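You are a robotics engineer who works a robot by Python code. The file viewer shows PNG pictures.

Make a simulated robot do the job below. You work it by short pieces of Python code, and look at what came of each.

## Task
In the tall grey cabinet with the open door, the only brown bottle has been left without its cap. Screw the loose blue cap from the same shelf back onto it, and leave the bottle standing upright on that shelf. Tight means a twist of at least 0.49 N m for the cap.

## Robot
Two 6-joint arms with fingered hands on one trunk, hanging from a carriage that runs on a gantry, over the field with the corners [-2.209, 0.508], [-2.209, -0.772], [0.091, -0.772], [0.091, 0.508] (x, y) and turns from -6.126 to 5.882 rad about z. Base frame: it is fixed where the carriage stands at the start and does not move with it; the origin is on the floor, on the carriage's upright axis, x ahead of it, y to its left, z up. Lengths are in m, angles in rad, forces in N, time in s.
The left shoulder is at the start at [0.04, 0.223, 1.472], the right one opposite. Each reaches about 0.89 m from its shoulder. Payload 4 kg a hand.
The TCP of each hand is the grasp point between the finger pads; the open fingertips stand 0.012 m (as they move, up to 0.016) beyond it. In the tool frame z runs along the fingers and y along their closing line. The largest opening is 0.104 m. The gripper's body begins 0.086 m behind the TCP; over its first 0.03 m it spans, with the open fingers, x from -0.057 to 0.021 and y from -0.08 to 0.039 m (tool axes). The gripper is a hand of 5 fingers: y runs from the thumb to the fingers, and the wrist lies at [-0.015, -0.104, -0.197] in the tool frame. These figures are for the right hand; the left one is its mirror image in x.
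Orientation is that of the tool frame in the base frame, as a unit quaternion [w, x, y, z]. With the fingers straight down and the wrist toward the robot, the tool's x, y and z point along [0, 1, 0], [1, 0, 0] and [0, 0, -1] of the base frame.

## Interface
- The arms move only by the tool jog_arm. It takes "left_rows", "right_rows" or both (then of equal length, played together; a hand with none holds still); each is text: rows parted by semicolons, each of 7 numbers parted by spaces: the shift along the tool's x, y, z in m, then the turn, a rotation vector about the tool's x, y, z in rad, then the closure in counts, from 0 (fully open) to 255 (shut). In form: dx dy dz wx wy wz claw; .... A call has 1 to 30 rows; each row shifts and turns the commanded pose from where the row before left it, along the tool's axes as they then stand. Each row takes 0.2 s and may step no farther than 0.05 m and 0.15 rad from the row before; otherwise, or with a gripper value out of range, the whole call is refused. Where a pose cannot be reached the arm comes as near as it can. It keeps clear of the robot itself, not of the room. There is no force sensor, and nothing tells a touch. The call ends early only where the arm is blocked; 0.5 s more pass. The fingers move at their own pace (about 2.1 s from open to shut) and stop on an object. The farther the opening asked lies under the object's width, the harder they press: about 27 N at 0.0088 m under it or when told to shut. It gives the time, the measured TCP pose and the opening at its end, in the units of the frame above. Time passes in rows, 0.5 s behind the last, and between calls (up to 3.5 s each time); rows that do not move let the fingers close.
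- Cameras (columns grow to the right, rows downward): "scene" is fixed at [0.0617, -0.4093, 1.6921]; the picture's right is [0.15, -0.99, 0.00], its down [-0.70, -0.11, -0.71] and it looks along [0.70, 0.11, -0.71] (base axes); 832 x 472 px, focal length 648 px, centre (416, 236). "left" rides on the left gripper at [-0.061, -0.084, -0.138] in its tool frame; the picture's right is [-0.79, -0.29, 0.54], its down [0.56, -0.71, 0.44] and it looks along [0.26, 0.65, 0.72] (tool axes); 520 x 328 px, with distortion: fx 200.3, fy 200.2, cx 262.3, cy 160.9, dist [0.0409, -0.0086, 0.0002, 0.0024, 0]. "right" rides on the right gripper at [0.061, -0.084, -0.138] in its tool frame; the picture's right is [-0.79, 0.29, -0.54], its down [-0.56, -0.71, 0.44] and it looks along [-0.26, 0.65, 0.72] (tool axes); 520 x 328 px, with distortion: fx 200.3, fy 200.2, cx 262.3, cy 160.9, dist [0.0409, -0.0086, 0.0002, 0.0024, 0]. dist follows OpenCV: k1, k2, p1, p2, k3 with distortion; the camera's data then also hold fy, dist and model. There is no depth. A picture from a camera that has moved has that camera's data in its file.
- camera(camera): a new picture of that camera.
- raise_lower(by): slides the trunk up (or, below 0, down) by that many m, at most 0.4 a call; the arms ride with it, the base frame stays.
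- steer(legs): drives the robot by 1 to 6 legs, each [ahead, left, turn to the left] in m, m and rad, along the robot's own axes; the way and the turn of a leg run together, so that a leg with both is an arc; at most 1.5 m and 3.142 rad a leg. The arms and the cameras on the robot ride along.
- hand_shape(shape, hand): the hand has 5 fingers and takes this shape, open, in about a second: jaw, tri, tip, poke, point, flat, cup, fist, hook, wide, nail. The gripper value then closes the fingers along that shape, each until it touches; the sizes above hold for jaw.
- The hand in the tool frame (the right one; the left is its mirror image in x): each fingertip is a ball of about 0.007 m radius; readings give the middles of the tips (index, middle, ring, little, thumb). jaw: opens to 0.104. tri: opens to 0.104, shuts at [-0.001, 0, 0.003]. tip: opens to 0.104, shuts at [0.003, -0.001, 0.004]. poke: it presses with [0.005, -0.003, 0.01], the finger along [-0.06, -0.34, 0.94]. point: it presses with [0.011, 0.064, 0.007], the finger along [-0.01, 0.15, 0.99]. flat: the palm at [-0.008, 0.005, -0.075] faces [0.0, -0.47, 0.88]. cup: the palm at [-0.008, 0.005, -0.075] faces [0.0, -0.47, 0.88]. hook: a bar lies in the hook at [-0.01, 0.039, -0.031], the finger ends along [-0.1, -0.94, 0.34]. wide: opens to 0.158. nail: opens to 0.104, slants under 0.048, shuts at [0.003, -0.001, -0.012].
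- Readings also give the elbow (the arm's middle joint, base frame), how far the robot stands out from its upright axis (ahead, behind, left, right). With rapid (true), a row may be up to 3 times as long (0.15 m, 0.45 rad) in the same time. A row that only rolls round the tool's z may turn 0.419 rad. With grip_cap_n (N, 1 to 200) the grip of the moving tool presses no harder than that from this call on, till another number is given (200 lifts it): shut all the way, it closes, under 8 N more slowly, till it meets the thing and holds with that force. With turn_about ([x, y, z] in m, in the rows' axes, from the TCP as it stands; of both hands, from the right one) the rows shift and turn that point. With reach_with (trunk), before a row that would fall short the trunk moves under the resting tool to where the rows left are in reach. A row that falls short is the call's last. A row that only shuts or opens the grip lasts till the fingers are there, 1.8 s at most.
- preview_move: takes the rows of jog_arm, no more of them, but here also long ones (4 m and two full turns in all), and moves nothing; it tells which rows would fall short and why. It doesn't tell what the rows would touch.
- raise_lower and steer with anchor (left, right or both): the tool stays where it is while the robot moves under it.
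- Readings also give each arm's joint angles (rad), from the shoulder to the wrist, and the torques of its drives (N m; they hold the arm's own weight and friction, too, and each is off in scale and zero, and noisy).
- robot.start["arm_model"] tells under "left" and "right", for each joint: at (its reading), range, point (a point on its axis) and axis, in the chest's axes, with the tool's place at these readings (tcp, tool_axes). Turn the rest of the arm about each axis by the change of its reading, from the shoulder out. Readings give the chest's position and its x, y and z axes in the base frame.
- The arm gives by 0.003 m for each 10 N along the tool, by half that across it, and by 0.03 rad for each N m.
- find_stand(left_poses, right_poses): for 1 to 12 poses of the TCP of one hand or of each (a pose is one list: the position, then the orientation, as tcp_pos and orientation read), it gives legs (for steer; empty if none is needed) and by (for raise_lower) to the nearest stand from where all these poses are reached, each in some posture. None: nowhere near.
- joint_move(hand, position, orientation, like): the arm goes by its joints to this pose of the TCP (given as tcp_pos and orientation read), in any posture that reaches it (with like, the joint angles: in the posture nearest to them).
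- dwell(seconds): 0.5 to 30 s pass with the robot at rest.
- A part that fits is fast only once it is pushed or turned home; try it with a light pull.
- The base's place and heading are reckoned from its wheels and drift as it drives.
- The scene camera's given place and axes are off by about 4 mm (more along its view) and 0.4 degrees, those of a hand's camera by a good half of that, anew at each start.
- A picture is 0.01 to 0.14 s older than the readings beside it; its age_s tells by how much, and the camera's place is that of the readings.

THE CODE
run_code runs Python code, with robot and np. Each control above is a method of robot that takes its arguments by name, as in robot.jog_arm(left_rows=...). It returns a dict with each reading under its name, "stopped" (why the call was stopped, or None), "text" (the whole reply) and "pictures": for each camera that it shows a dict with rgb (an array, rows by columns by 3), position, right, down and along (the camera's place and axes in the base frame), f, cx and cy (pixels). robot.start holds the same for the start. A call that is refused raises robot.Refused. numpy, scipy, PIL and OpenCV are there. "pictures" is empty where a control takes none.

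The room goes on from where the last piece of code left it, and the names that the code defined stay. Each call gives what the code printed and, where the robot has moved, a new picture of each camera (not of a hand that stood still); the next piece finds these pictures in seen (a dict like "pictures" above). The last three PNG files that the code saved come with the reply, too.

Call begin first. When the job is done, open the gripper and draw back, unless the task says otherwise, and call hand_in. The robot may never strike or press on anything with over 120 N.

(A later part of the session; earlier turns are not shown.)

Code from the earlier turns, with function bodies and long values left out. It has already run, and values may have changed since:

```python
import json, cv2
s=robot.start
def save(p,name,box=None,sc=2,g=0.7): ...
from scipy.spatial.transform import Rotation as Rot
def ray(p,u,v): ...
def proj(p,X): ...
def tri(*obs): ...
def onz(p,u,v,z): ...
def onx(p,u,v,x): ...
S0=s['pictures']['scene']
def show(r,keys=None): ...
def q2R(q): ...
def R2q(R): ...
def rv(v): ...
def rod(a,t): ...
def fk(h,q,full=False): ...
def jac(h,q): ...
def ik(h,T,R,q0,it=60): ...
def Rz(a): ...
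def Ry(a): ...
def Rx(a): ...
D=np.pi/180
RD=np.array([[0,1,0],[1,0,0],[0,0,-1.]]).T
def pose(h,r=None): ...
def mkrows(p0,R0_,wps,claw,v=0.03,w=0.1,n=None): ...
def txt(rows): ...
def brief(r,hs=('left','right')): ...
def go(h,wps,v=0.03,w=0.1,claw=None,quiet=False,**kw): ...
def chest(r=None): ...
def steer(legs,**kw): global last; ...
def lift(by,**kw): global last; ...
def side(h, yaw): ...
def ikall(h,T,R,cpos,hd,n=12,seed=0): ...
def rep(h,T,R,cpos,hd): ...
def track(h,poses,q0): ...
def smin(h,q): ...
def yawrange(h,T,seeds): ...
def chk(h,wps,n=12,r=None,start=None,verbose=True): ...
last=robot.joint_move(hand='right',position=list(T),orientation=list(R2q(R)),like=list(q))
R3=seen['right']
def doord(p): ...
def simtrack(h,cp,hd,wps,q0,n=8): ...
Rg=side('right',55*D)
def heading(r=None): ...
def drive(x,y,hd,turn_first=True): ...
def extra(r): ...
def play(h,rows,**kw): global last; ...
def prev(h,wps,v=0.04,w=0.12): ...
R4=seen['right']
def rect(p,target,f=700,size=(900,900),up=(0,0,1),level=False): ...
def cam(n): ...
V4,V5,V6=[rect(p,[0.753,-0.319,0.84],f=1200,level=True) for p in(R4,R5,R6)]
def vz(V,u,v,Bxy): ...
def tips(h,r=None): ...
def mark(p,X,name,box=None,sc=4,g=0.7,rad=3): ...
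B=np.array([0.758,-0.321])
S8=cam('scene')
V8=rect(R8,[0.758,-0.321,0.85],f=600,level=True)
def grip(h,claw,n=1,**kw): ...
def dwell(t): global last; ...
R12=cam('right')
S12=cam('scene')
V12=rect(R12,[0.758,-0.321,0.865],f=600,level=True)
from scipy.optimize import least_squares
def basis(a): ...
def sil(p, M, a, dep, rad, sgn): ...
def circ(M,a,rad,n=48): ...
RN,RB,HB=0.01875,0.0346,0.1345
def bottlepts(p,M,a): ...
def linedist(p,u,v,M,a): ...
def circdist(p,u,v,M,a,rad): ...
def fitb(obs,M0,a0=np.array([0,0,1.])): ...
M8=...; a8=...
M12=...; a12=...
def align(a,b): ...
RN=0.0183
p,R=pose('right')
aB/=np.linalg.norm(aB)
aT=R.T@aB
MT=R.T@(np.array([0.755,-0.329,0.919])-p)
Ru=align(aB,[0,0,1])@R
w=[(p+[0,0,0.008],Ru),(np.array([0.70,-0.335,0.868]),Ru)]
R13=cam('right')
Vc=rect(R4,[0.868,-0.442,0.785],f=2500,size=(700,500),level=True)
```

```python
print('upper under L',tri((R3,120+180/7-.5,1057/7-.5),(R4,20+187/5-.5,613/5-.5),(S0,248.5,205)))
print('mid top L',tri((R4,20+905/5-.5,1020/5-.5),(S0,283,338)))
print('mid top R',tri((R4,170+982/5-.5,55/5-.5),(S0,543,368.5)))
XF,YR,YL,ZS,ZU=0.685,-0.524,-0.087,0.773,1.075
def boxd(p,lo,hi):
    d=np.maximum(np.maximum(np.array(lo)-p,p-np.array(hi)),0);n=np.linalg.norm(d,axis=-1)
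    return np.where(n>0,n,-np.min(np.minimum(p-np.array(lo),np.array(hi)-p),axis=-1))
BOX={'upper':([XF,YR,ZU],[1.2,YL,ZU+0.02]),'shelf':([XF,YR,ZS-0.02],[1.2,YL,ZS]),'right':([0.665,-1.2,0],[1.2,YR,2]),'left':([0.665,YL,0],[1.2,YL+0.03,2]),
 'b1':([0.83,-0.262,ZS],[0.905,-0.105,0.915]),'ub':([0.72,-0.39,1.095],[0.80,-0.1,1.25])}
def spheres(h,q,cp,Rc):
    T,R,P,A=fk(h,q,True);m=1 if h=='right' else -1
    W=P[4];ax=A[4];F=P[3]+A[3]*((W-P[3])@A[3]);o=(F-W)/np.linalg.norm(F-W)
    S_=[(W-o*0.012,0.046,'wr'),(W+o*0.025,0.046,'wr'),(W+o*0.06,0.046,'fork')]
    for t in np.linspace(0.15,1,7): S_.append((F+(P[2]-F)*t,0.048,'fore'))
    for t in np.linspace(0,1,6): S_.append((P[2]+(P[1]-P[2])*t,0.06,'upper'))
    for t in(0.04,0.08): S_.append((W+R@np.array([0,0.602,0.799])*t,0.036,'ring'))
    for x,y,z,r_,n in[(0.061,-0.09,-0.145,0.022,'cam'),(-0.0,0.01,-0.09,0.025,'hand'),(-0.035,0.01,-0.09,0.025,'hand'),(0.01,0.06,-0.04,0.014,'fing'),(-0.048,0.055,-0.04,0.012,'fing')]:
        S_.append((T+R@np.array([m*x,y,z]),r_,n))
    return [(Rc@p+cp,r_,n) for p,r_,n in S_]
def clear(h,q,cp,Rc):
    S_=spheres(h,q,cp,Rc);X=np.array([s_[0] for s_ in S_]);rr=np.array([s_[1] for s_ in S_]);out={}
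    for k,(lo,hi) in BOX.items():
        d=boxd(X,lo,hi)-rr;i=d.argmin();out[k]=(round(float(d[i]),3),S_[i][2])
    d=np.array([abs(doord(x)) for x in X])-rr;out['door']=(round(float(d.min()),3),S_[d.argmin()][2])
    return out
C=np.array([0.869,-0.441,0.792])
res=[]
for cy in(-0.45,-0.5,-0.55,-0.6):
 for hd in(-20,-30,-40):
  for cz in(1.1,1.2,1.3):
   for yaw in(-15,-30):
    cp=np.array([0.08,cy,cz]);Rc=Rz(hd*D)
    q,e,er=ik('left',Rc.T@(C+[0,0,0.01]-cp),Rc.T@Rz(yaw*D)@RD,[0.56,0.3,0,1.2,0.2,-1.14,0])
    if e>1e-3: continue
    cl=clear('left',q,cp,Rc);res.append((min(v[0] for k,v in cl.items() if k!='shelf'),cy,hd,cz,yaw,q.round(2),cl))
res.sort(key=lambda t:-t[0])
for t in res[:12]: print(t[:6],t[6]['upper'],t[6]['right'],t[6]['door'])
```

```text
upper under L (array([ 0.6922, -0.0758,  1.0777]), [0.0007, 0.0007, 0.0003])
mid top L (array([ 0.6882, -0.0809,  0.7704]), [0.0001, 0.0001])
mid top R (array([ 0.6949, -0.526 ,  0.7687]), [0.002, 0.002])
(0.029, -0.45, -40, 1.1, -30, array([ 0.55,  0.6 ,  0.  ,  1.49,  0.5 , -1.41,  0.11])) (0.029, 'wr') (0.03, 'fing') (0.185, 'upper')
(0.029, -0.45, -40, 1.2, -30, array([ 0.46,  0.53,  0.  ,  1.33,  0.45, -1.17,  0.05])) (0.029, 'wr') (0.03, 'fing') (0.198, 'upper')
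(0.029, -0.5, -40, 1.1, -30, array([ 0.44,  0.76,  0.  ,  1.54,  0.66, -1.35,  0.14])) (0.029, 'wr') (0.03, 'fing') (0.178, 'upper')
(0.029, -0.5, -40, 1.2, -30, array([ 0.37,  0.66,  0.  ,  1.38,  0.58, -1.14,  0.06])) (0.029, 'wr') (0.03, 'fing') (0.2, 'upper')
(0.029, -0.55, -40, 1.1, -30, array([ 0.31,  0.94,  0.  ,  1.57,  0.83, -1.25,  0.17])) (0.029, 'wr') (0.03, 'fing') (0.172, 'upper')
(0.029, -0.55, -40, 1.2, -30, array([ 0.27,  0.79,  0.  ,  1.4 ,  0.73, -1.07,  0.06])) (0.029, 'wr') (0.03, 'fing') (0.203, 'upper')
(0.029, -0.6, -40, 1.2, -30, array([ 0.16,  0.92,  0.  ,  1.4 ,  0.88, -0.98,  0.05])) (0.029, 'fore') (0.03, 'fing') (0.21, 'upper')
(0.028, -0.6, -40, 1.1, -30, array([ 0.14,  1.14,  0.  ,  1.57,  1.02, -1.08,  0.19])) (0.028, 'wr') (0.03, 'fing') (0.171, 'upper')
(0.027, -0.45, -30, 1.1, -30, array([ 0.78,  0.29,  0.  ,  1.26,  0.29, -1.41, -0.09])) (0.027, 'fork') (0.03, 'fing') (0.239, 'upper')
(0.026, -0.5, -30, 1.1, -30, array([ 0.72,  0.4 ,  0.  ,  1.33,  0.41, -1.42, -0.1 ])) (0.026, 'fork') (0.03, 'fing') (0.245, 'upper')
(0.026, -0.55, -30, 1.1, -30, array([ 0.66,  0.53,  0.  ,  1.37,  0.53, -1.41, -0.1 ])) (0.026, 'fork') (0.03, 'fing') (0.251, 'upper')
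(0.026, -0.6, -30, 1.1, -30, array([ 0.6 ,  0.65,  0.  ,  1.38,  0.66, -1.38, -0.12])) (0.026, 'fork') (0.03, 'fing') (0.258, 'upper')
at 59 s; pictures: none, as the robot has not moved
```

```python
drive(-0.22,-0.55,heading())
lift(0.22)
c,Rc=chest()
Rtilt=Rg.T@Ru   # correction that keeps the bottle upright
def hold(yaw): return side('right',yaw)@Rtilt
p,R=pose('right')
w=[(c+Rc@[0.56,-0.22,-0.22],Rc@hold(60*D)),(c+Rc@[0.50,-0.15,-0.30],Rc@hold(75*D))]
chk('right',w);prev('right',w)
```

```text
t 61.0 stopped None chest [-0.2209, -0.5503, 0.9338] base [-0.2215, -0.5521, 0.487]
  left [-0.116, -0.2337, 0.3801] [0.002, 0.62, 0.785, 0.001] w 0.1038 q [-0.702, -0.063, 0.0, 2.175, 0.185, -0.859, -0.389] tq [-2.18, -0.76, -0.77, 9.92, -0.43, 0.75, 0.09] elb [-0.4538, -0.4501, 0.651]
  right [0.4496, -0.525, 0.869] [-0.304, 0.644, 0.354, 0.606] w 0.0496 q [0.353, 0.042, 0.0, 2.175, -0.178, -1.012, 1.632] tq [15.02, 1.99, 0.34, 6.24, -0.88, 1.5, 0.02] elb [0.0594, -0.6724, 0.618]
t 64.2 stopped None chest [-0.2217, -0.551, 1.1528] base [-0.2216, -0.5522, 0.487]
  left [-0.1184, -0.2353, 0.5988] [0.002, 0.62, 0.785, 0.0] w 0.1038 q [-0.703, -0.061, 0.0, 2.176, 0.185, -0.859, -0.387] tq [-2.86, -1.45, -0.79, 10.16, -0.51, 0.77, 0.07] elb [-0.4565, -0.4485, 0.8719]
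  right [0.4499, -0.5261, 1.0874] [-0.303, 0.645, 0.355, 0.606] w 0.0496 q [0.354, 0.04, 0.0, 2.175, -0.18, -1.012, 1.63] tq [15.15, 1.7, 0.32, 6.47, -0.8, 1.46, -0.01] elb [0.0547, -0.6737, 0.8412]
chk right 24 / 24 smin 0.062 qend [-0.13  0.27  0.    2.07  1.27 -0.65  0.59]
every row is in reach
right fingertips at the last pose, as now bent (base frame): [[0.322, -0.436, 0.864], [0.323, -0.437, 0.845], [0.326, -0.442, 0.826], [0.334, -0.454, 0.805], [0.255, -0.453, 0.852]]
at 64 s; pictures: scene, right, left
```

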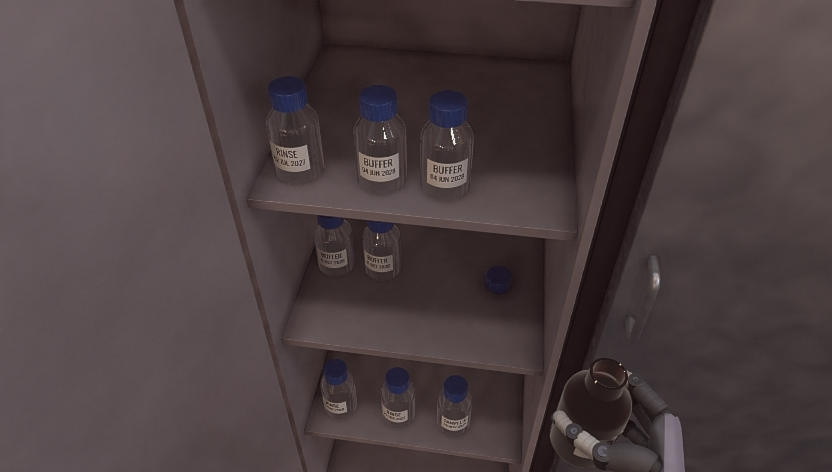

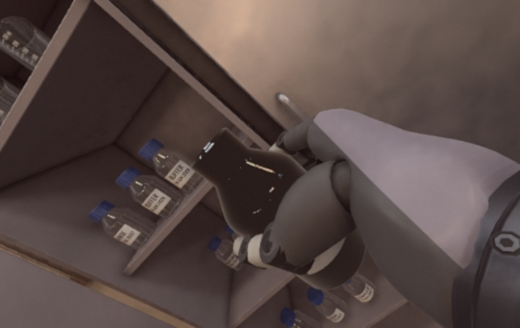

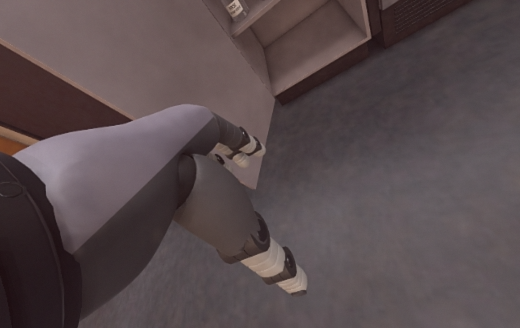

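```python
S14=seen['scene'];R14=seen['right'];r14=last
go('right',w,v=0.015,w=0.05)
hB=-35*D;cpB=np.array([0.07,-0.55,1.15])
steer([[0,0,float(hB-heading())]])
last=robot.hand_shape(shape='tri',hand='left');print(last['left_fingertips'],last['left_gripper_width'])
Rcap=Rz(-30*D)@RD;Rapp=Rz(-30*D)@Ry(-15*D)@RD
wps=[(np.array([0.60,-0.40,0.83]),Rapp),(np.array([0.72,-0.41,0.82]),Rapp),(C+[-0.01,0.005,0.02],Rapp),(C,Rcap)]
simtrack('left',cpB,hB,wps,[0.1,0.5,0,1.9,0.4,-1.14,0])
```

```text
>> right joints allow a turn about the tool's z of: [2.443, -0.175]
t 69.0 stopped None chest [-0.2214, -0.5511, 1.1529] base [-0.2216, -0.5522, 0.487]
  right [0.2906, -0.4484, 0.8541] [-0.522, 0.444, 0.584, 0.435] w 0.0492 q [-0.129, 0.269, 0.0, 2.07, 1.272, -0.644, 0.586] tq [8.8, 3.97, 0.33, 8.53, 0.21, 0.87, 0.07] elb [-0.0505, -0.8131, 0.822]
  err [0.0004 0.0005 0.0014] [ 0.0058 -0.0008 -0.0002]
t 72.8 stopped None chest [-0.2215, -0.5509, 1.1529] base [-0.2211, -0.5515, -0.628]
  left [0.1079, -0.5032, 0.6002] [0.001, 0.941, 0.337, -0.001] w 0.1038 q [-0.703, -0.061, 0.0, 2.178, 0.185, -0.86, -0.387] tq [-2.46, -0.59, -0.94, 9.76, -0.44, 0.88, 0.04] elb [-0.2334, -0.2935, 0.8718]
  right [0.0969, -0.9625, 0.8542] [-0.213, 0.686, 0.261, 0.645] w 0.0489 q [-0.131, 0.267, 0.0, 2.07, 1.272, -0.644, 0.585] tq [8.49, 4.13, 0.23, 8.76, 0.25, 0.92, -0.02] elb [-0.3822, -0.8205, 0.823]
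[[-0.0117, 0.0581, 0.0021], [0.0103, 0.0591, 0.0041], [0.027, -0.0078, -0.0513], [0.0431, -0.0107, -0.0573], [-0.0006, -0.0596, 0.0019]] 0.1042
start fails 0.10157413623815828 [-0.79  1.05  0.    2.4  -0.12 -0.68  1.16]
at 74 s; pictures: scene, right, left
```

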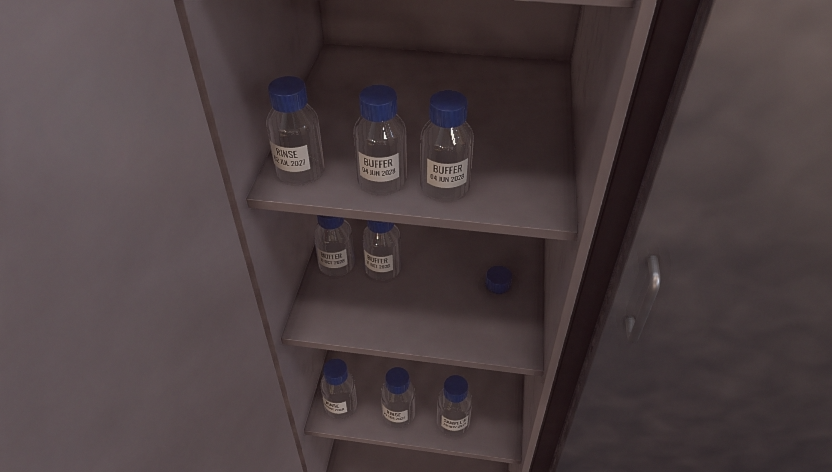

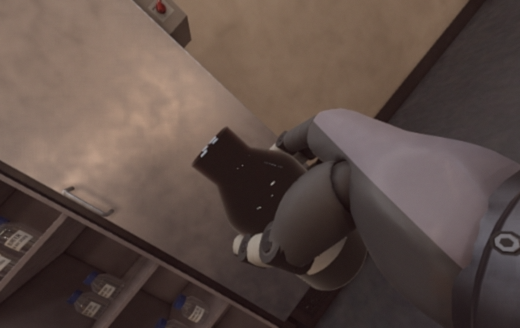

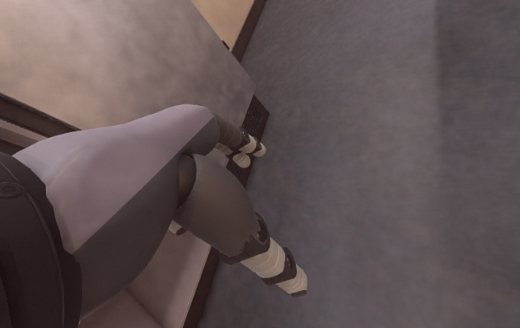

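```python
def evalstand(cp,hd,wps,q0,n=4):
    Rc=Rz(hd);rw=wps[::-1];p,R=rw[0];ps=[(Rc.T@(p-cp),Rc.T@R)]
    for p1,R1_ in rw[1:]:
        dw=Rot.from_matrix(R.T@R1_).as_rotvec()
        for i in range(1,n+1): ps.append((Rc.T@(p+(p1-p)*i/n-cp),Rc.T@R@rv(dw*i/n)))
        p,R=p1,R1_
    qs=track('left',ps,q0)
    if len(qs)<len(ps): return None
    cl=[clear('left',q,cp,Rc) for q in qs]
    return min(v[0] for c_ in cl for k,v in c_.items() if k!='shelf'),min(smin('left',q) for q in qs),qs[0],qs[-1]
res=[]
for cx in(0.0,0.04,0.08):
 for cy in(-0.5,-0.58,-0.66):
  for hd in(-20,-28,-36):
   for cz in(1.15,1.25):
    o=evalstand(np.array([cx,cy,cz]),hd*D,wps,[0.56,0.4,0,1.2,0.4,-1.14,0])
    if o: res.append((o[0],round(o[1],3),cx,cy,hd,cz,o[2].round(2),o[3].round(2)))
res.sort(key=lambda t:-min(t[0],0.025)-t[1]*0.2)
for t in res[:14]: print(t)
```

```text
(0.025, np.float64(0.076), 0.08, -0.5, -28, 1.25, array([ 0.68,  0.29,  0.  ,  0.92,  0.37, -0.99, -0.25]), array([-0.39,  0.39,  0.  ,  2.21,  0.17, -0.89,  0.25]))
(0.03, np.float64(0.063), 0.08, -0.5, -20, 1.15, array([ 0.86,  0.13,  0.  ,  0.96,  0.25, -1.2 , -0.26]), array([-0.07,  0.2 ,  0.  ,  2.38,  0.25, -1.38,  0.01]))
(0.03, np.float64(0.048), 0.04, -0.5, -28, 1.15, array([ 0.87,  0.32,  0.  ,  0.88,  0.36, -1.15, -0.26]), array([-0.24,  0.67,  0.  ,  2.34,  0.31, -1.12,  0.47]))
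(0.03, np.float64(0.045), 0.08, -0.5, -36, 1.25, array([ 0.48,  0.48,  0.  ,  1.14,  0.49, -1.02, -0.11]), array([-0.67,  0.7 ,  0.  ,  2.21, -0.1 , -0.7 ,  0.85]))
(0.03, np.float64(0.038), 0.08, -0.5, -28, 1.15, array([ 0.7 ,  0.33,  0.  ,  1.19,  0.36, -1.27, -0.16]), array([-0.35,  0.65,  0.  ,  2.45,  0.23, -1.12,  0.51]))
(0.028, np.float64(0.025), 0.08, -0.58, -20, 1.15, array([ 0.81,  0.29,  0.  ,  1.04,  0.41, -1.24, -0.33]), array([-0.43,  0.98,  0.  ,  2.37,  0.37, -0.85,  0.63]))
(0.019, np.float64(0.052), 0.04, -0.5, -36, 1.25, array([ 0.69,  0.46,  0.  ,  0.82,  0.5 , -0.93, -0.26]), array([-0.57,  0.75,  0.  ,  2.13,  0.01, -0.69,  0.8 ]))
(0.023, np.float64(0.028), 0.08, -0.58, -28, 1.25, array([ 0.61,  0.44,  0.  ,  0.98,  0.55, -1.01, -0.32]), array([-0.72,  0.92,  0.  ,  2.13, -0.05, -0.5 ,  0.95]))
(0.02, np.float64(0.037), 0.04, -0.58, -20, 1.15, array([ 1.04,  0.27,  0.  ,  0.6 ,  0.41, -1.07, -0.46]), array([-0.23,  0.83,  0.  ,  2.27,  0.51, -0.97,  0.4 ]))
(0.017, np.float64(0.026), 0.04, -0.5, -20, 1.15, array([ 1.11,  0.14,  0.  ,  0.47,  0.28, -0.98, -0.36]), array([ 0.03,  0.25,  0.  ,  2.26,  0.3 , -1.36,  0.02]))
(0.009, np.float64(0.049), 0.08, -0.58, -20, 1.25, array([ 0.82,  0.25,  0.  ,  0.7 ,  0.44, -0.94, -0.46]), array([-0.37,  0.57,  0.  ,  2.16,  0.39, -0.81,  0.18]))
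(0.008, np.float64(0.041), 0.08, -0.5, -20, 1.25, array([ 0.89,  0.12,  0.  ,  0.59,  0.29, -0.87, -0.36]), array([-0.2 ,  0.14,  0.  ,  2.16,  0.23, -1.05, -0.1 ]))
(0.003, np.float64(0.027), 0.08, -0.66, -20, 1.25, array([ 0.83,  0.39,  0.  ,  0.65,  0.61, -0.96, -0.6 ]), array([-0.66,  1.03,  0.  ,  2.04,  0.22, -0.37,  0.73]))
(-0.003, np.float64(0.02), 0.04, -0.58, -28, 1.25, array([ 0.91,  0.41,  0.  ,  0.47,  0.57, -0.85, -0.54]), array([-0.56,  0.88,  0.  ,  2.07,  0.19, -0.55,  0.7 ]))
at 74 s; pictures: none, as the robot has not moved
```

```python
hB=-25*D;cpB=np.array([0.078,-0.50,1.21])
print(evalstand(cpB,hB,wps,[0.56,0.4,0,1.2,0.4,-1.14,0]))
lift(0.057)
c,Rc=chest()
Trel=Rz(hB).T@(wps[0][0]-cpB);Rrel=Rz(hB).T@Rapp
w=[(c+Rc@Trel,Rc@Rrel)]
prev('left',w)
if chk('left',w):
    go('left',w)
    drive(-0.05,-0.50,hB)
L15=cam('left');S15=cam('scene')
mark(L15,[C+[0,0,0.006],[0.69,-0.526,0.771],[0.69,-0.08,0.771]],'a.png',sc=3)
```

```text
(0.03, np.float64(0.07223798849789755), array([ 0.74828232,  0.23416443,  0.        ,  0.94990622,  0.32464191,
       -1.08109304, -0.25209298]), array([-0.27903596,  0.34793581,  0.        ,  2.2928823 ,  0.22074187,
       -1.07508962,  0.16758769]))
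t 75.0 stopped None chest [-0.221, -0.5502, 1.2087] base [-0.2211, -0.5515, -0.628]
  left [0.1078, -0.5033, 0.6557] [0.002, 0.941, 0.338, -0.001] w 0.1042 q [-0.703, -0.061, 0.0, 2.176, 0.187, -0.859, -0.387] tq [-2.86, -1.25, -0.74, 9.87, -0.49, 0.73, 0.11] elb [-0.2318, -0.2955, 0.9309]
  right [0.097, -0.9625, 0.9093] [-0.213, 0.686, 0.26, 0.645] w 0.0489 q [-0.131, 0.269, 0.0, 2.07, 1.274, -0.642, 0.585] tq [8.74, 4.15, 0.31, 8.98, 0.17, 0.89, 0.07] elb [-0.3827, -0.8194, 0.8769]
every row is in reach
left fingertips at the last pose, as now bent (base frame): [[0.347, -0.595, 0.842], [0.361, -0.58, 0.841], [0.312, -0.516, 0.881], [0.319, -0.501, 0.887], [0.267, -0.512, 0.812]]
chk left 12 / 12 smin 0.072 qend [-0.28  0.35  0.    2.29  0.22 -1.08  0.17]
  >> left joints allow a turn about the tool's z of: [1.92, -1.047]
t 77.5 stopped None chest [-0.2209, -0.5504, 1.2087] base [-0.2211, -0.5515, -0.628]
  left [0.31, -0.5487, 0.8299] [0.118, 0.901, 0.413, 0.055] w 0.1042 q [-0.279, 0.349, 0.0, 2.295, 0.22, -1.077, 0.169] tq [5.14, 5.15, -1.02, 9.8, -0.76, 1.24, -0.06] elb [-0.0362, -0.262, 0.8887]
  err [-0.0005  0.0007  0.0013] [ 0.0014 -0.0007  0.0005]
t 80.3 stopped None chest [-0.0498, -0.5005, 1.2088] base [-0.0479, -0.4998, -0.434]
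  left [0.4718, -0.3992, 0.8312] [0.113, 0.859, 0.496, 0.067] w 0.1042 q [-0.281, 0.347, 0.0, 2.297, 0.216, -1.075, 0.168] tq [5.63, 5.38, -0.75, 9.62, -0.74, 1.17, 0.02] elb [0.0753, -0.1814, 0.8886]
  right [0.3398, -0.8464, 0.9105] [-0.273, 0.658, 0.324, 0.622] w 0.0485 q [-0.131, 0.267, 0.0, 2.07, 1.272, -0.644, 0.586] tq [8.37, 3.94, 0.34, 8.63, 0.25, 0.96, 0.05] elb [-0.1563, -0.7927, 0.8726]
at 80 s; pictures: scene, right, left, a.png
```

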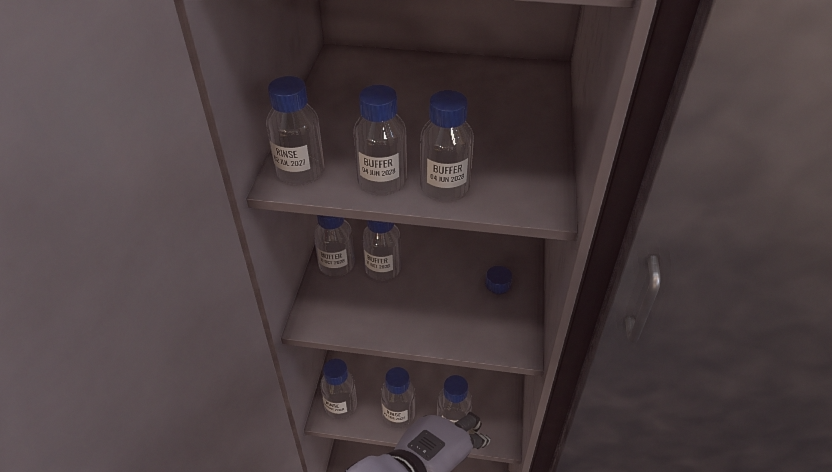

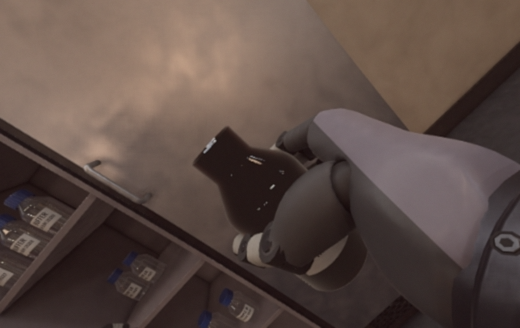

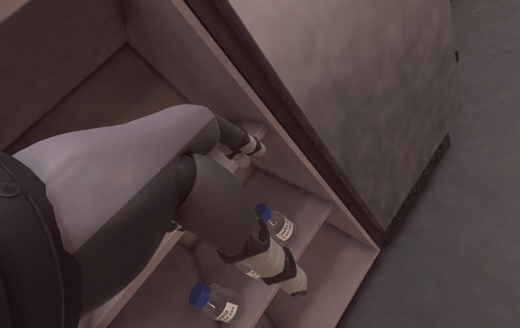

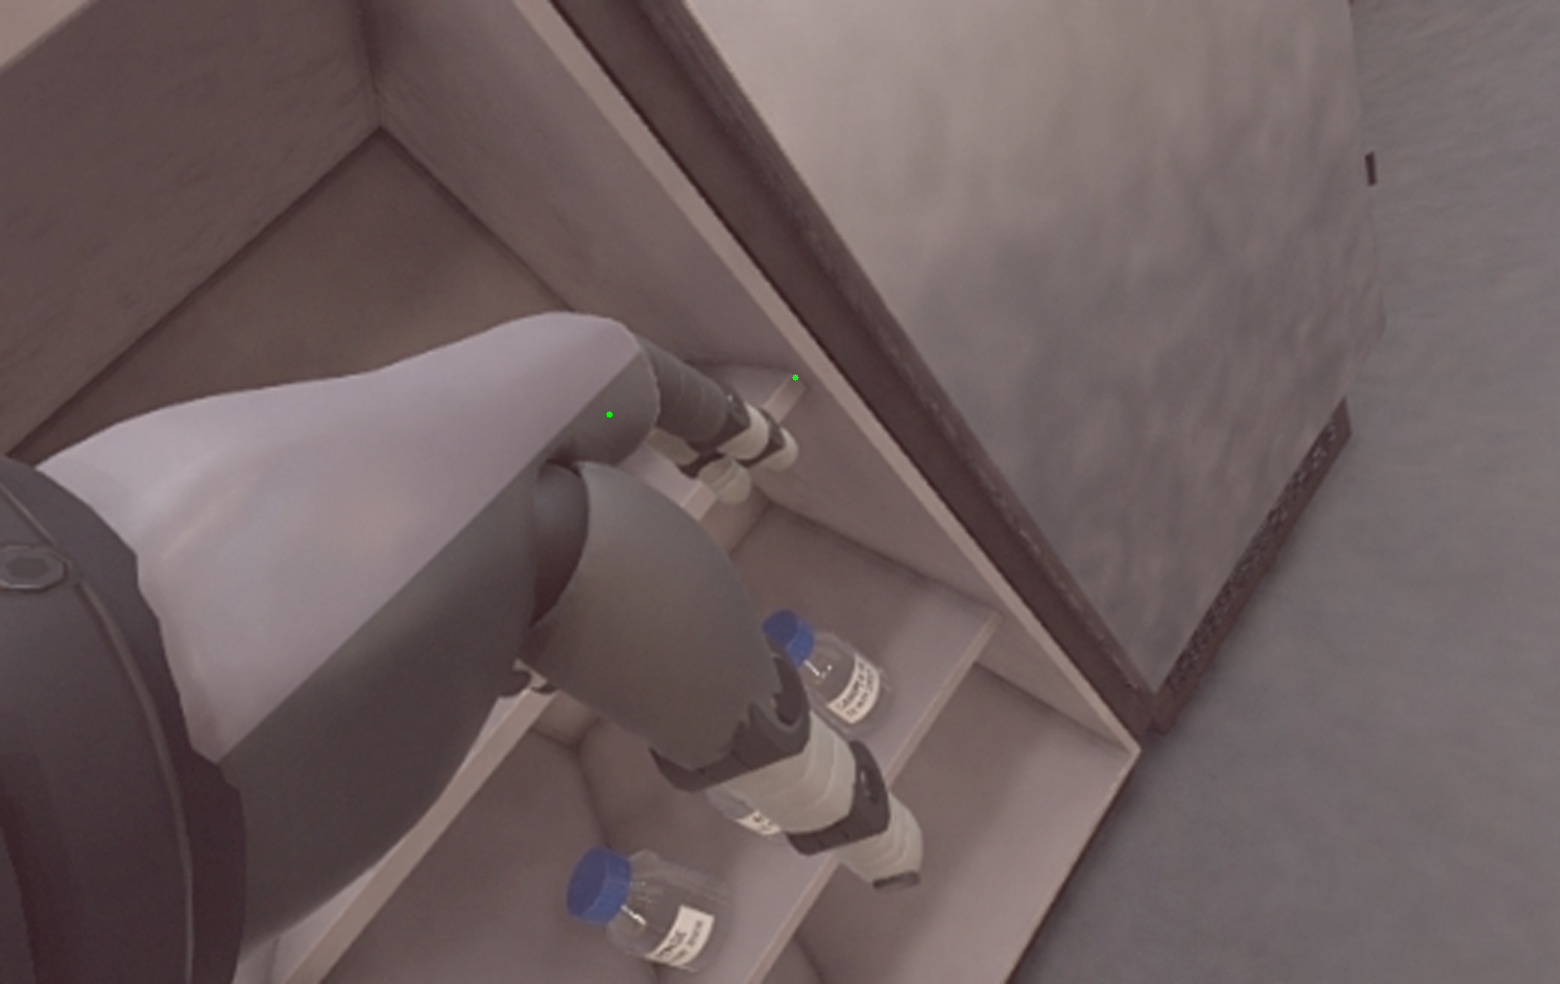

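```python
drive(cpB[0],cpB[1],heading())
w=[(np.array([0.61,-0.38,0.85]),Rz(5*D)@Ry(-15*D)@RD)]
prev('left',w)
if chk('left',w): go('left',w)
L16=cam('left');S16=cam('scene')
mark(L16,[C+[0,0,0.006],[0.69,-0.526,0.771],[0.69,-0.08,0.771]],'a.png',sc=3)
```

```text
t 82.2 stopped None chest [0.0788, -0.4996, 1.2093] base [0.0798, -0.4996, -0.441]
  left [0.6005, -0.3998, 0.8304] [0.113, 0.859, 0.496, 0.067] w 0.1042 q [-0.281, 0.347, 0.0, 2.297, 0.216, -1.075, 0.168] tq [5.28, 5.73, -0.84, 9.45, -0.73, 1.2, 0.05] elb [0.2041, -0.1877, 0.8897]
  right [0.4695, -0.8455, 0.91] [-0.273, 0.658, 0.324, 0.622] w 0.0484 q [-0.131, 0.267, 0.0, 2.07, 1.272, -0.644, 0.586] tq [8.19, 3.87, 0.24, 8.67, 0.24, 1.02, 0.04] elb [-0.0286, -0.7963, 0.8764]
every row is in reach
left fingertips at the last pose, as now bent (base frame): [[0.667, -0.386, 0.862], [0.667, -0.365, 0.861], [0.587, -0.356, 0.901], [0.581, -0.34, 0.907], [0.553, -0.385, 0.832]]
chk left 12 / 12 smin 0.073 qend [-0.14 -0.06  0.    2.23 -0.46 -1.27  0.43]
  >> left joints allow a turn about the tool's z of: [2.443, -0.349]
t 84.1 stopped None chest [0.0793, -0.4995, 1.2093] base [0.0801, -0.4996, -0.441]
  left [0.6083, -0.3801, 0.8504] [0.088, 0.67, 0.731, 0.096] w 0.1042 q [-0.138, -0.054, 0.0, 2.231, -0.456, -1.269, 0.436] tq [7.87, -0.54, -0.7, 9.15, -0.88, 1.13, -0.01] elb [0.1845, -0.3259, 0.8655]
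  err [-0.0017 -0.0001  0.0004] [-0.0001  0.0006 -0.0002]
at 84 s; pictures: scene, right, left, a.png
```

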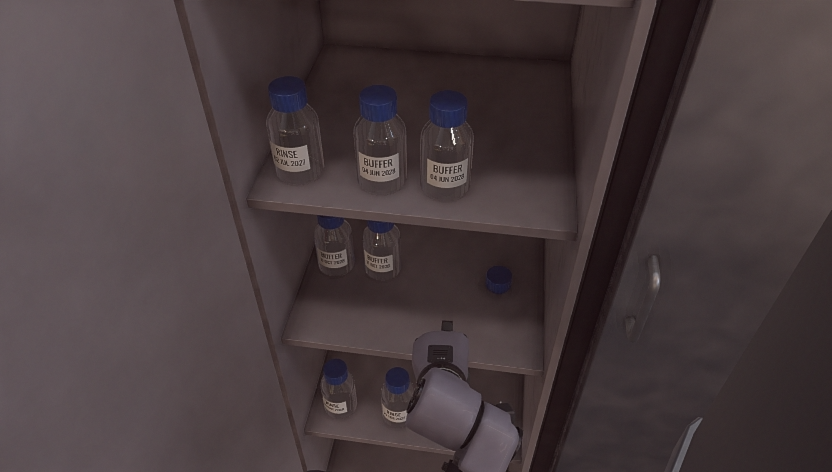

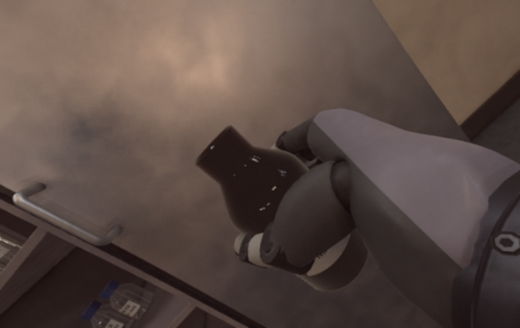

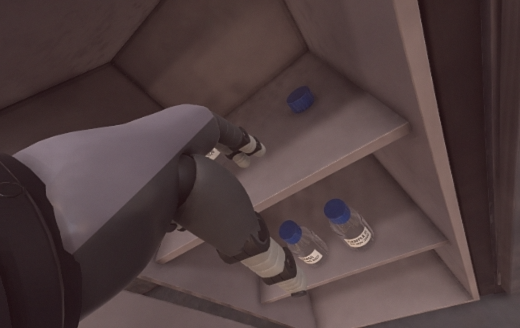

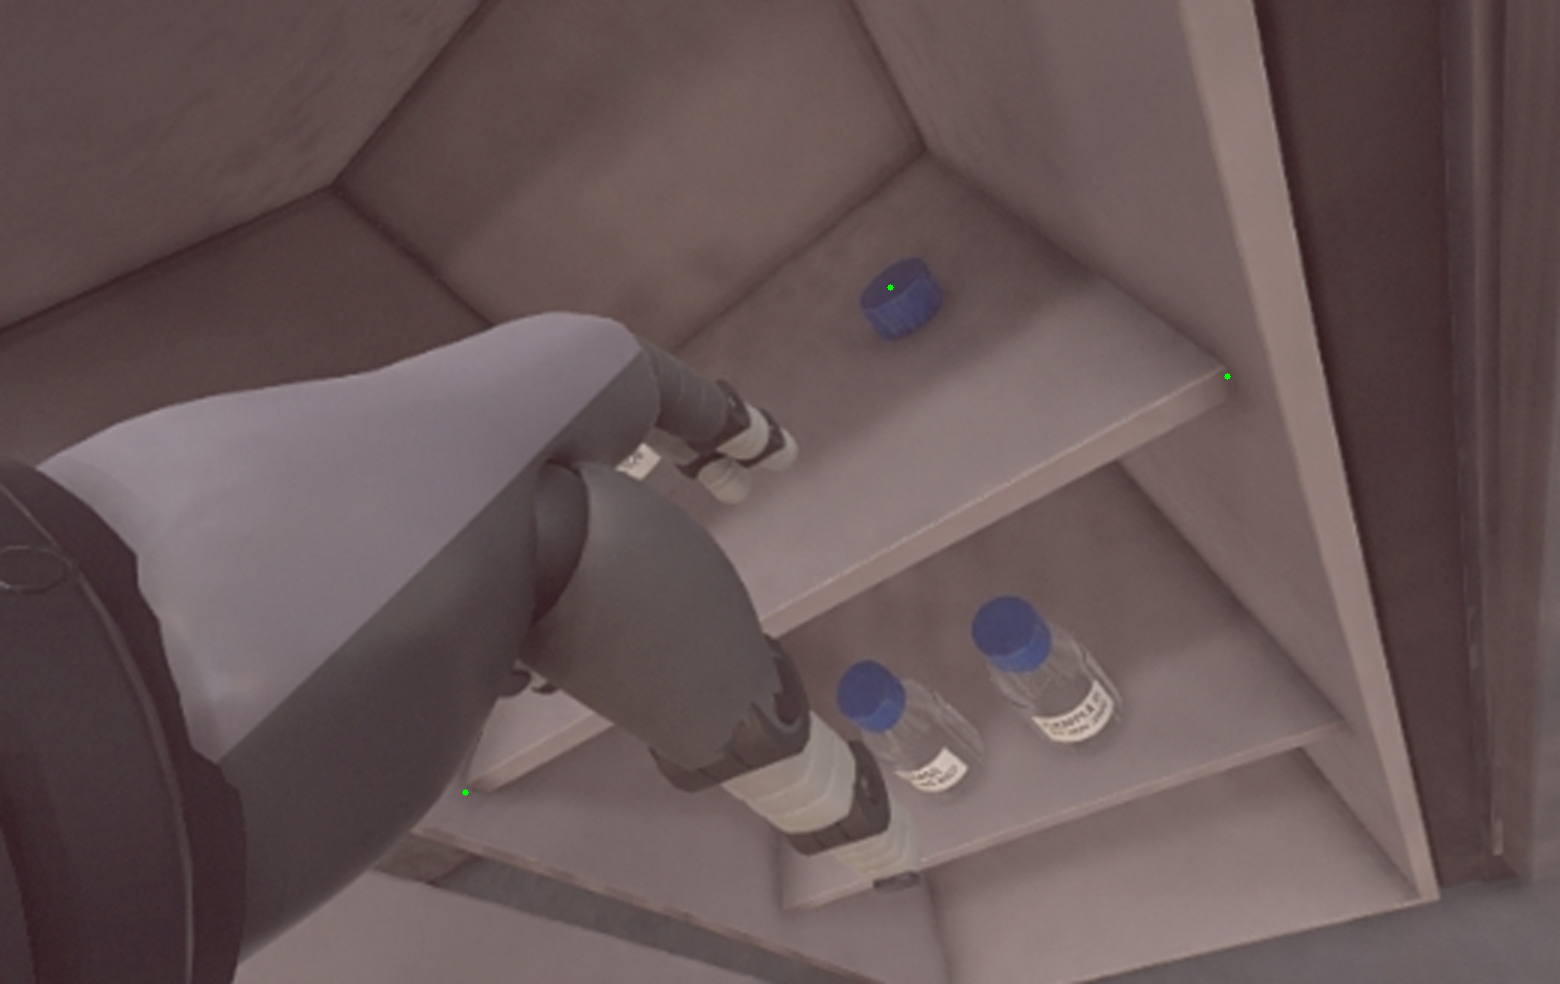

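```python
R16=seen['right']
def toolcam(p,r,h):
    T,R=pose(h,r);q=dict(p);q['position']=R.T@(p['position']-T)
    for k in('right','down','along'): q[k]=R.T@p[k]
    return q
def nomcam(p,h):
    m=1 if h=='right' else -1;q=dict(p);ref=NOM[h]
    for k in('position','right','down','along'): q[k]=ref[k]
    return q
NOM={h:toolcam(s['pictures'][h],s,h) for h in('left','right')}
def bview(p): return rect(nomcam(p,'right'),[0.0,0,-0.02],f=500,size=(420,720),up=(1,0,0),level=True)
ims=[bview(p)['rgb'] for p in(R12,R13,R14,R16)]
im=np.hstack(ims).copy()
for y in range(0,720,60): im[y,:,1]=np.maximum(im[y,:,1],110)
for x in range(0,1680,70): im[:,x,1]=np.maximum(im[:,x,1],110)
save(im,'a.png',sc=1)
print(last['right_fingertips'])
```

```text
[[0.0085, 0.0327, 0.0044], [-0.011, 0.0324, 0.0036], [-0.0296, 0.0343, -0.0007], [-0.0513, 0.0363, -0.0134], [-0.0011, -0.0327, 0.0023]]
at 84 s; pictures: a.png
```

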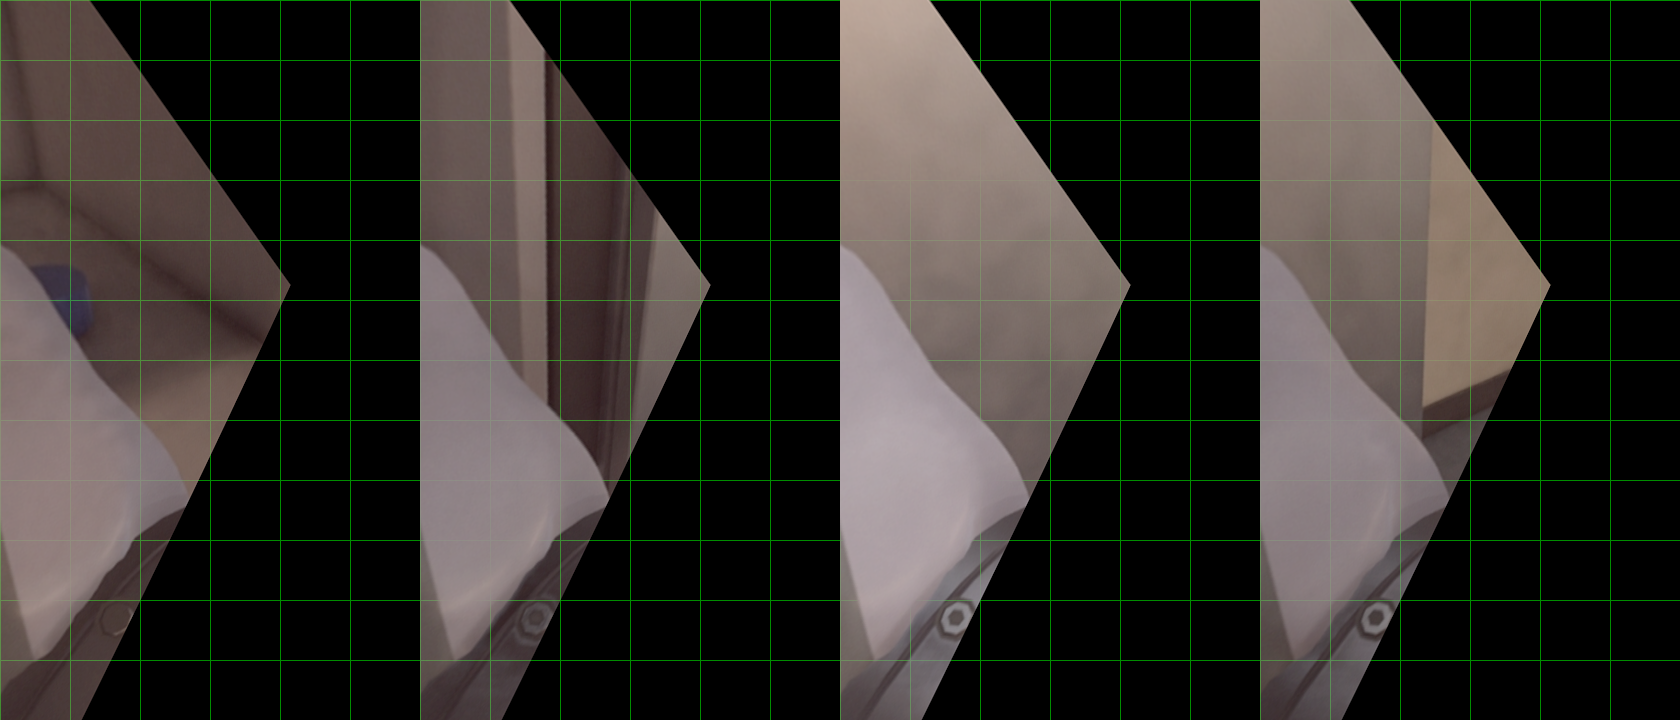

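```python
def rect(p,target,f=700,size=(900,900),up=(0,0,1),level=False):
    o=np.array(p['position']);a=np.array(target,float)-o;up=np.array(up,float);up/=np.linalg.norm(up)
    a0=a.copy()
    if level: a=a-up*(a@up)
    a/=np.linalg.norm(a);rt=np.cross(a,up);rt/=np.linalg.norm(rt);dn_=np.cross(a,rt)
    W,H=size;cx=W/2;cy=H/2-f*(a0@dn_)/(a0@a)
    u,v=np.meshgrid(np.arange(W),np.arange(H))
    dirs=a+((u-cx)/f)[...,None]*rt+((v-cy)/f)[...,None]*dn_
    uv=proj(p,o+dirs.reshape(-1,3)).reshape(H,W,2).astype(np.float32)
    uv[(dirs@p['along'])/np.linalg.norm(dirs,axis=2)<0.35]=-10
    im=cv2.remap(p['rgb'],uv[...,0],uv[...,1],cv2.INTER_CUBIC)
    return dict(rgb=im,position=o,right=rt,down=dn_,along=a,f=f,cx=cx,cy=cy)
def bview(p): return rect(nomcam(p,'right'),[-0.008,0,-0.02],f=500,size=(420,720),up=(1,0,0),level=True)
def bcmp(ps,name='a.png'):
    im=np.hstack([bview(p)['rgb'] for p in ps]).copy()
    for y in range(0,720,60): im[y,:,1]=np.maximum(im[y,:,1],110)
    for x in range(0,im.shape[1],70): im[:,x,1]=np.maximum(im[:,x,1],110)
    save(im,name,sc=1,g=0.6)
bcmp((R12,R13,R14,R16))
```

```text
at 84 s; pictures: a.png
```

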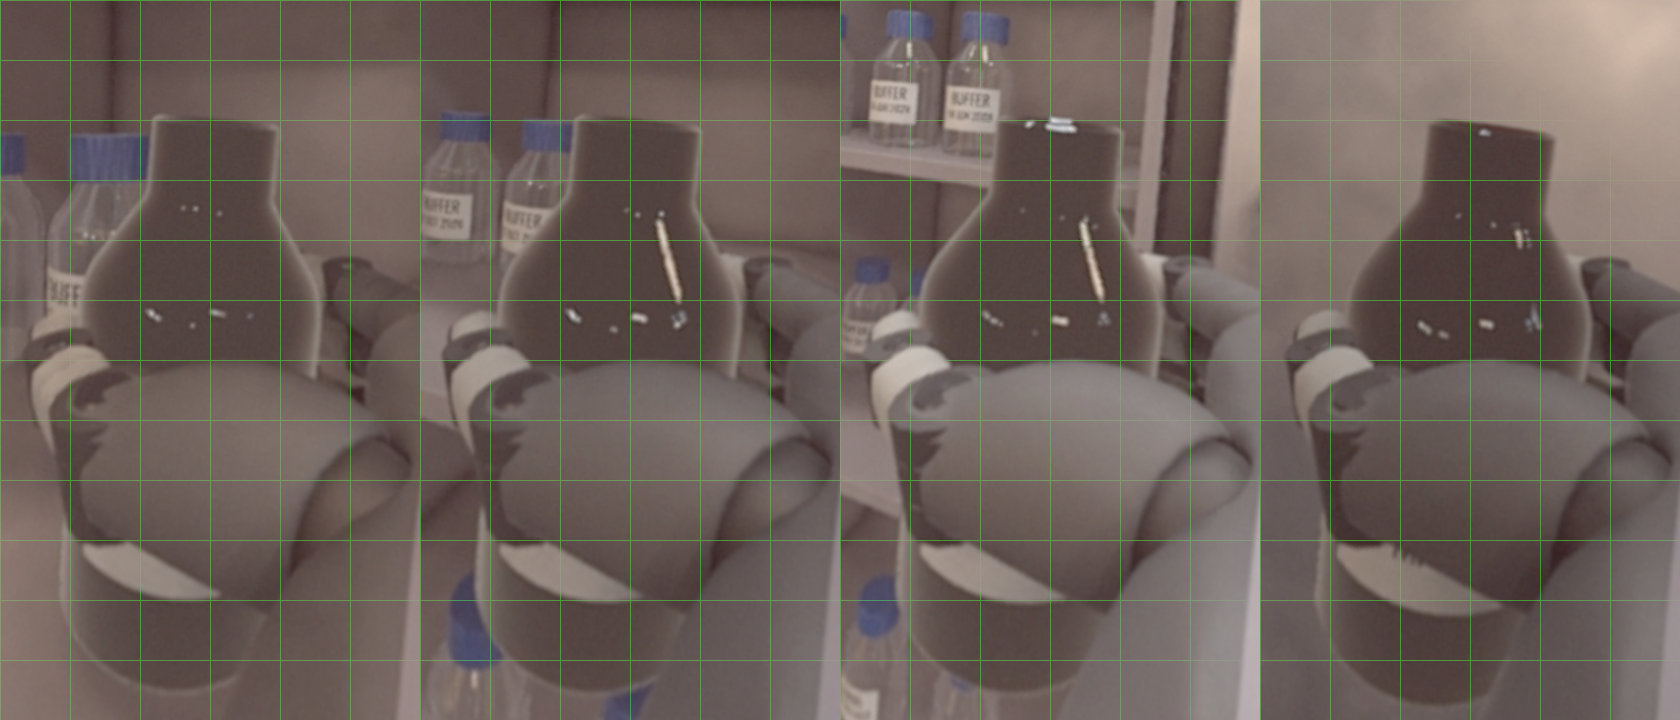

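```python
XF=0.688
def chkc(h,wps,n=5):
    c,Rc=chest();p,R=pose(h);ps=[]
    for p1,R1_ in wps:
        p1=np.array(p1,float);dw=Rot.from_matrix(R.T@R1_).as_rotvec()
        for i in range(1,n+1): ps.append((Rc.T@(p+(p1-p)*i/n-c),Rc.T@R@rv(dw*i/n)))
        p,R=p1,R1_
    qs=track(h,ps,last[h+'_joint angles'])
    if len(qs)<len(ps): print('chk fails at',len(qs),'/',len(ps));return -1
    cl=[clear(h,q,c,Rc) for q in qs];m={k:min(c_[k] for c_ in cl) for k in cl[0]}
    print('smin',round(min(smin(h,q) for q in qs),3),m);return min(v[0] for v in m.values())
w=[(np.array([0.755,-0.39,0.825]),Rz(-8*D)@Ry(-15*D)@RD)]
if chkc('left',w)>0.02: go('left',w,v=0.02)
L17=cam('left');S17=cam('scene');r17=last
mark(L17,np.vstack([circ(C+[0,0,0.006],np.array([0,0,1.]),0.0235,16),tips('left')]),'a.png',box=(200,60,380,310),sc=5,rad=2)
mark(L16,circ(C+[0,0,0.006],np.array([0,0,1.]),0.0235,16),'b.png',box=(270,70,330,130),sc=12,rad=2)
mark(S17,tips('left'),'c.png',box=(360,220,580,440),sc=4)
```

```text
smin 0.095 {'upper': (0.065, 'wr'), 'shelf': (0.092, 'fing'), 'right': (0.078, 'cam'), 'left': (0.216, 'wr'), 'b1': (0.078, 'fing'), 'ub': (0.104, 'wr'), 'door': (0.243, 'wr')}
  >> left joints allow a turn about the tool's z of: [2.269, -2.094]
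t 86.2 stopped None chest [0.0793, -0.4997, 1.2093] base [0.0801, -0.4996, -0.441]
  left [0.7571, -0.3898, 0.8259] [0.097, 0.747, 0.652, 0.084] w 0.1042 q [0.164, 0.239, 0.0, 1.789, -0.059, -1.098, 0.374] tq [13.63, 5.52, -0.8, 9.64, -0.86, 1.12, 0.11] elb [0.3223, -0.2762, 0.8859]
  err [0.0021 0.0002 0.0009] [-0.0004  0.0045  0.0039]
at 86 s; pictures: scene, left, a.png, b.png, c.png
```

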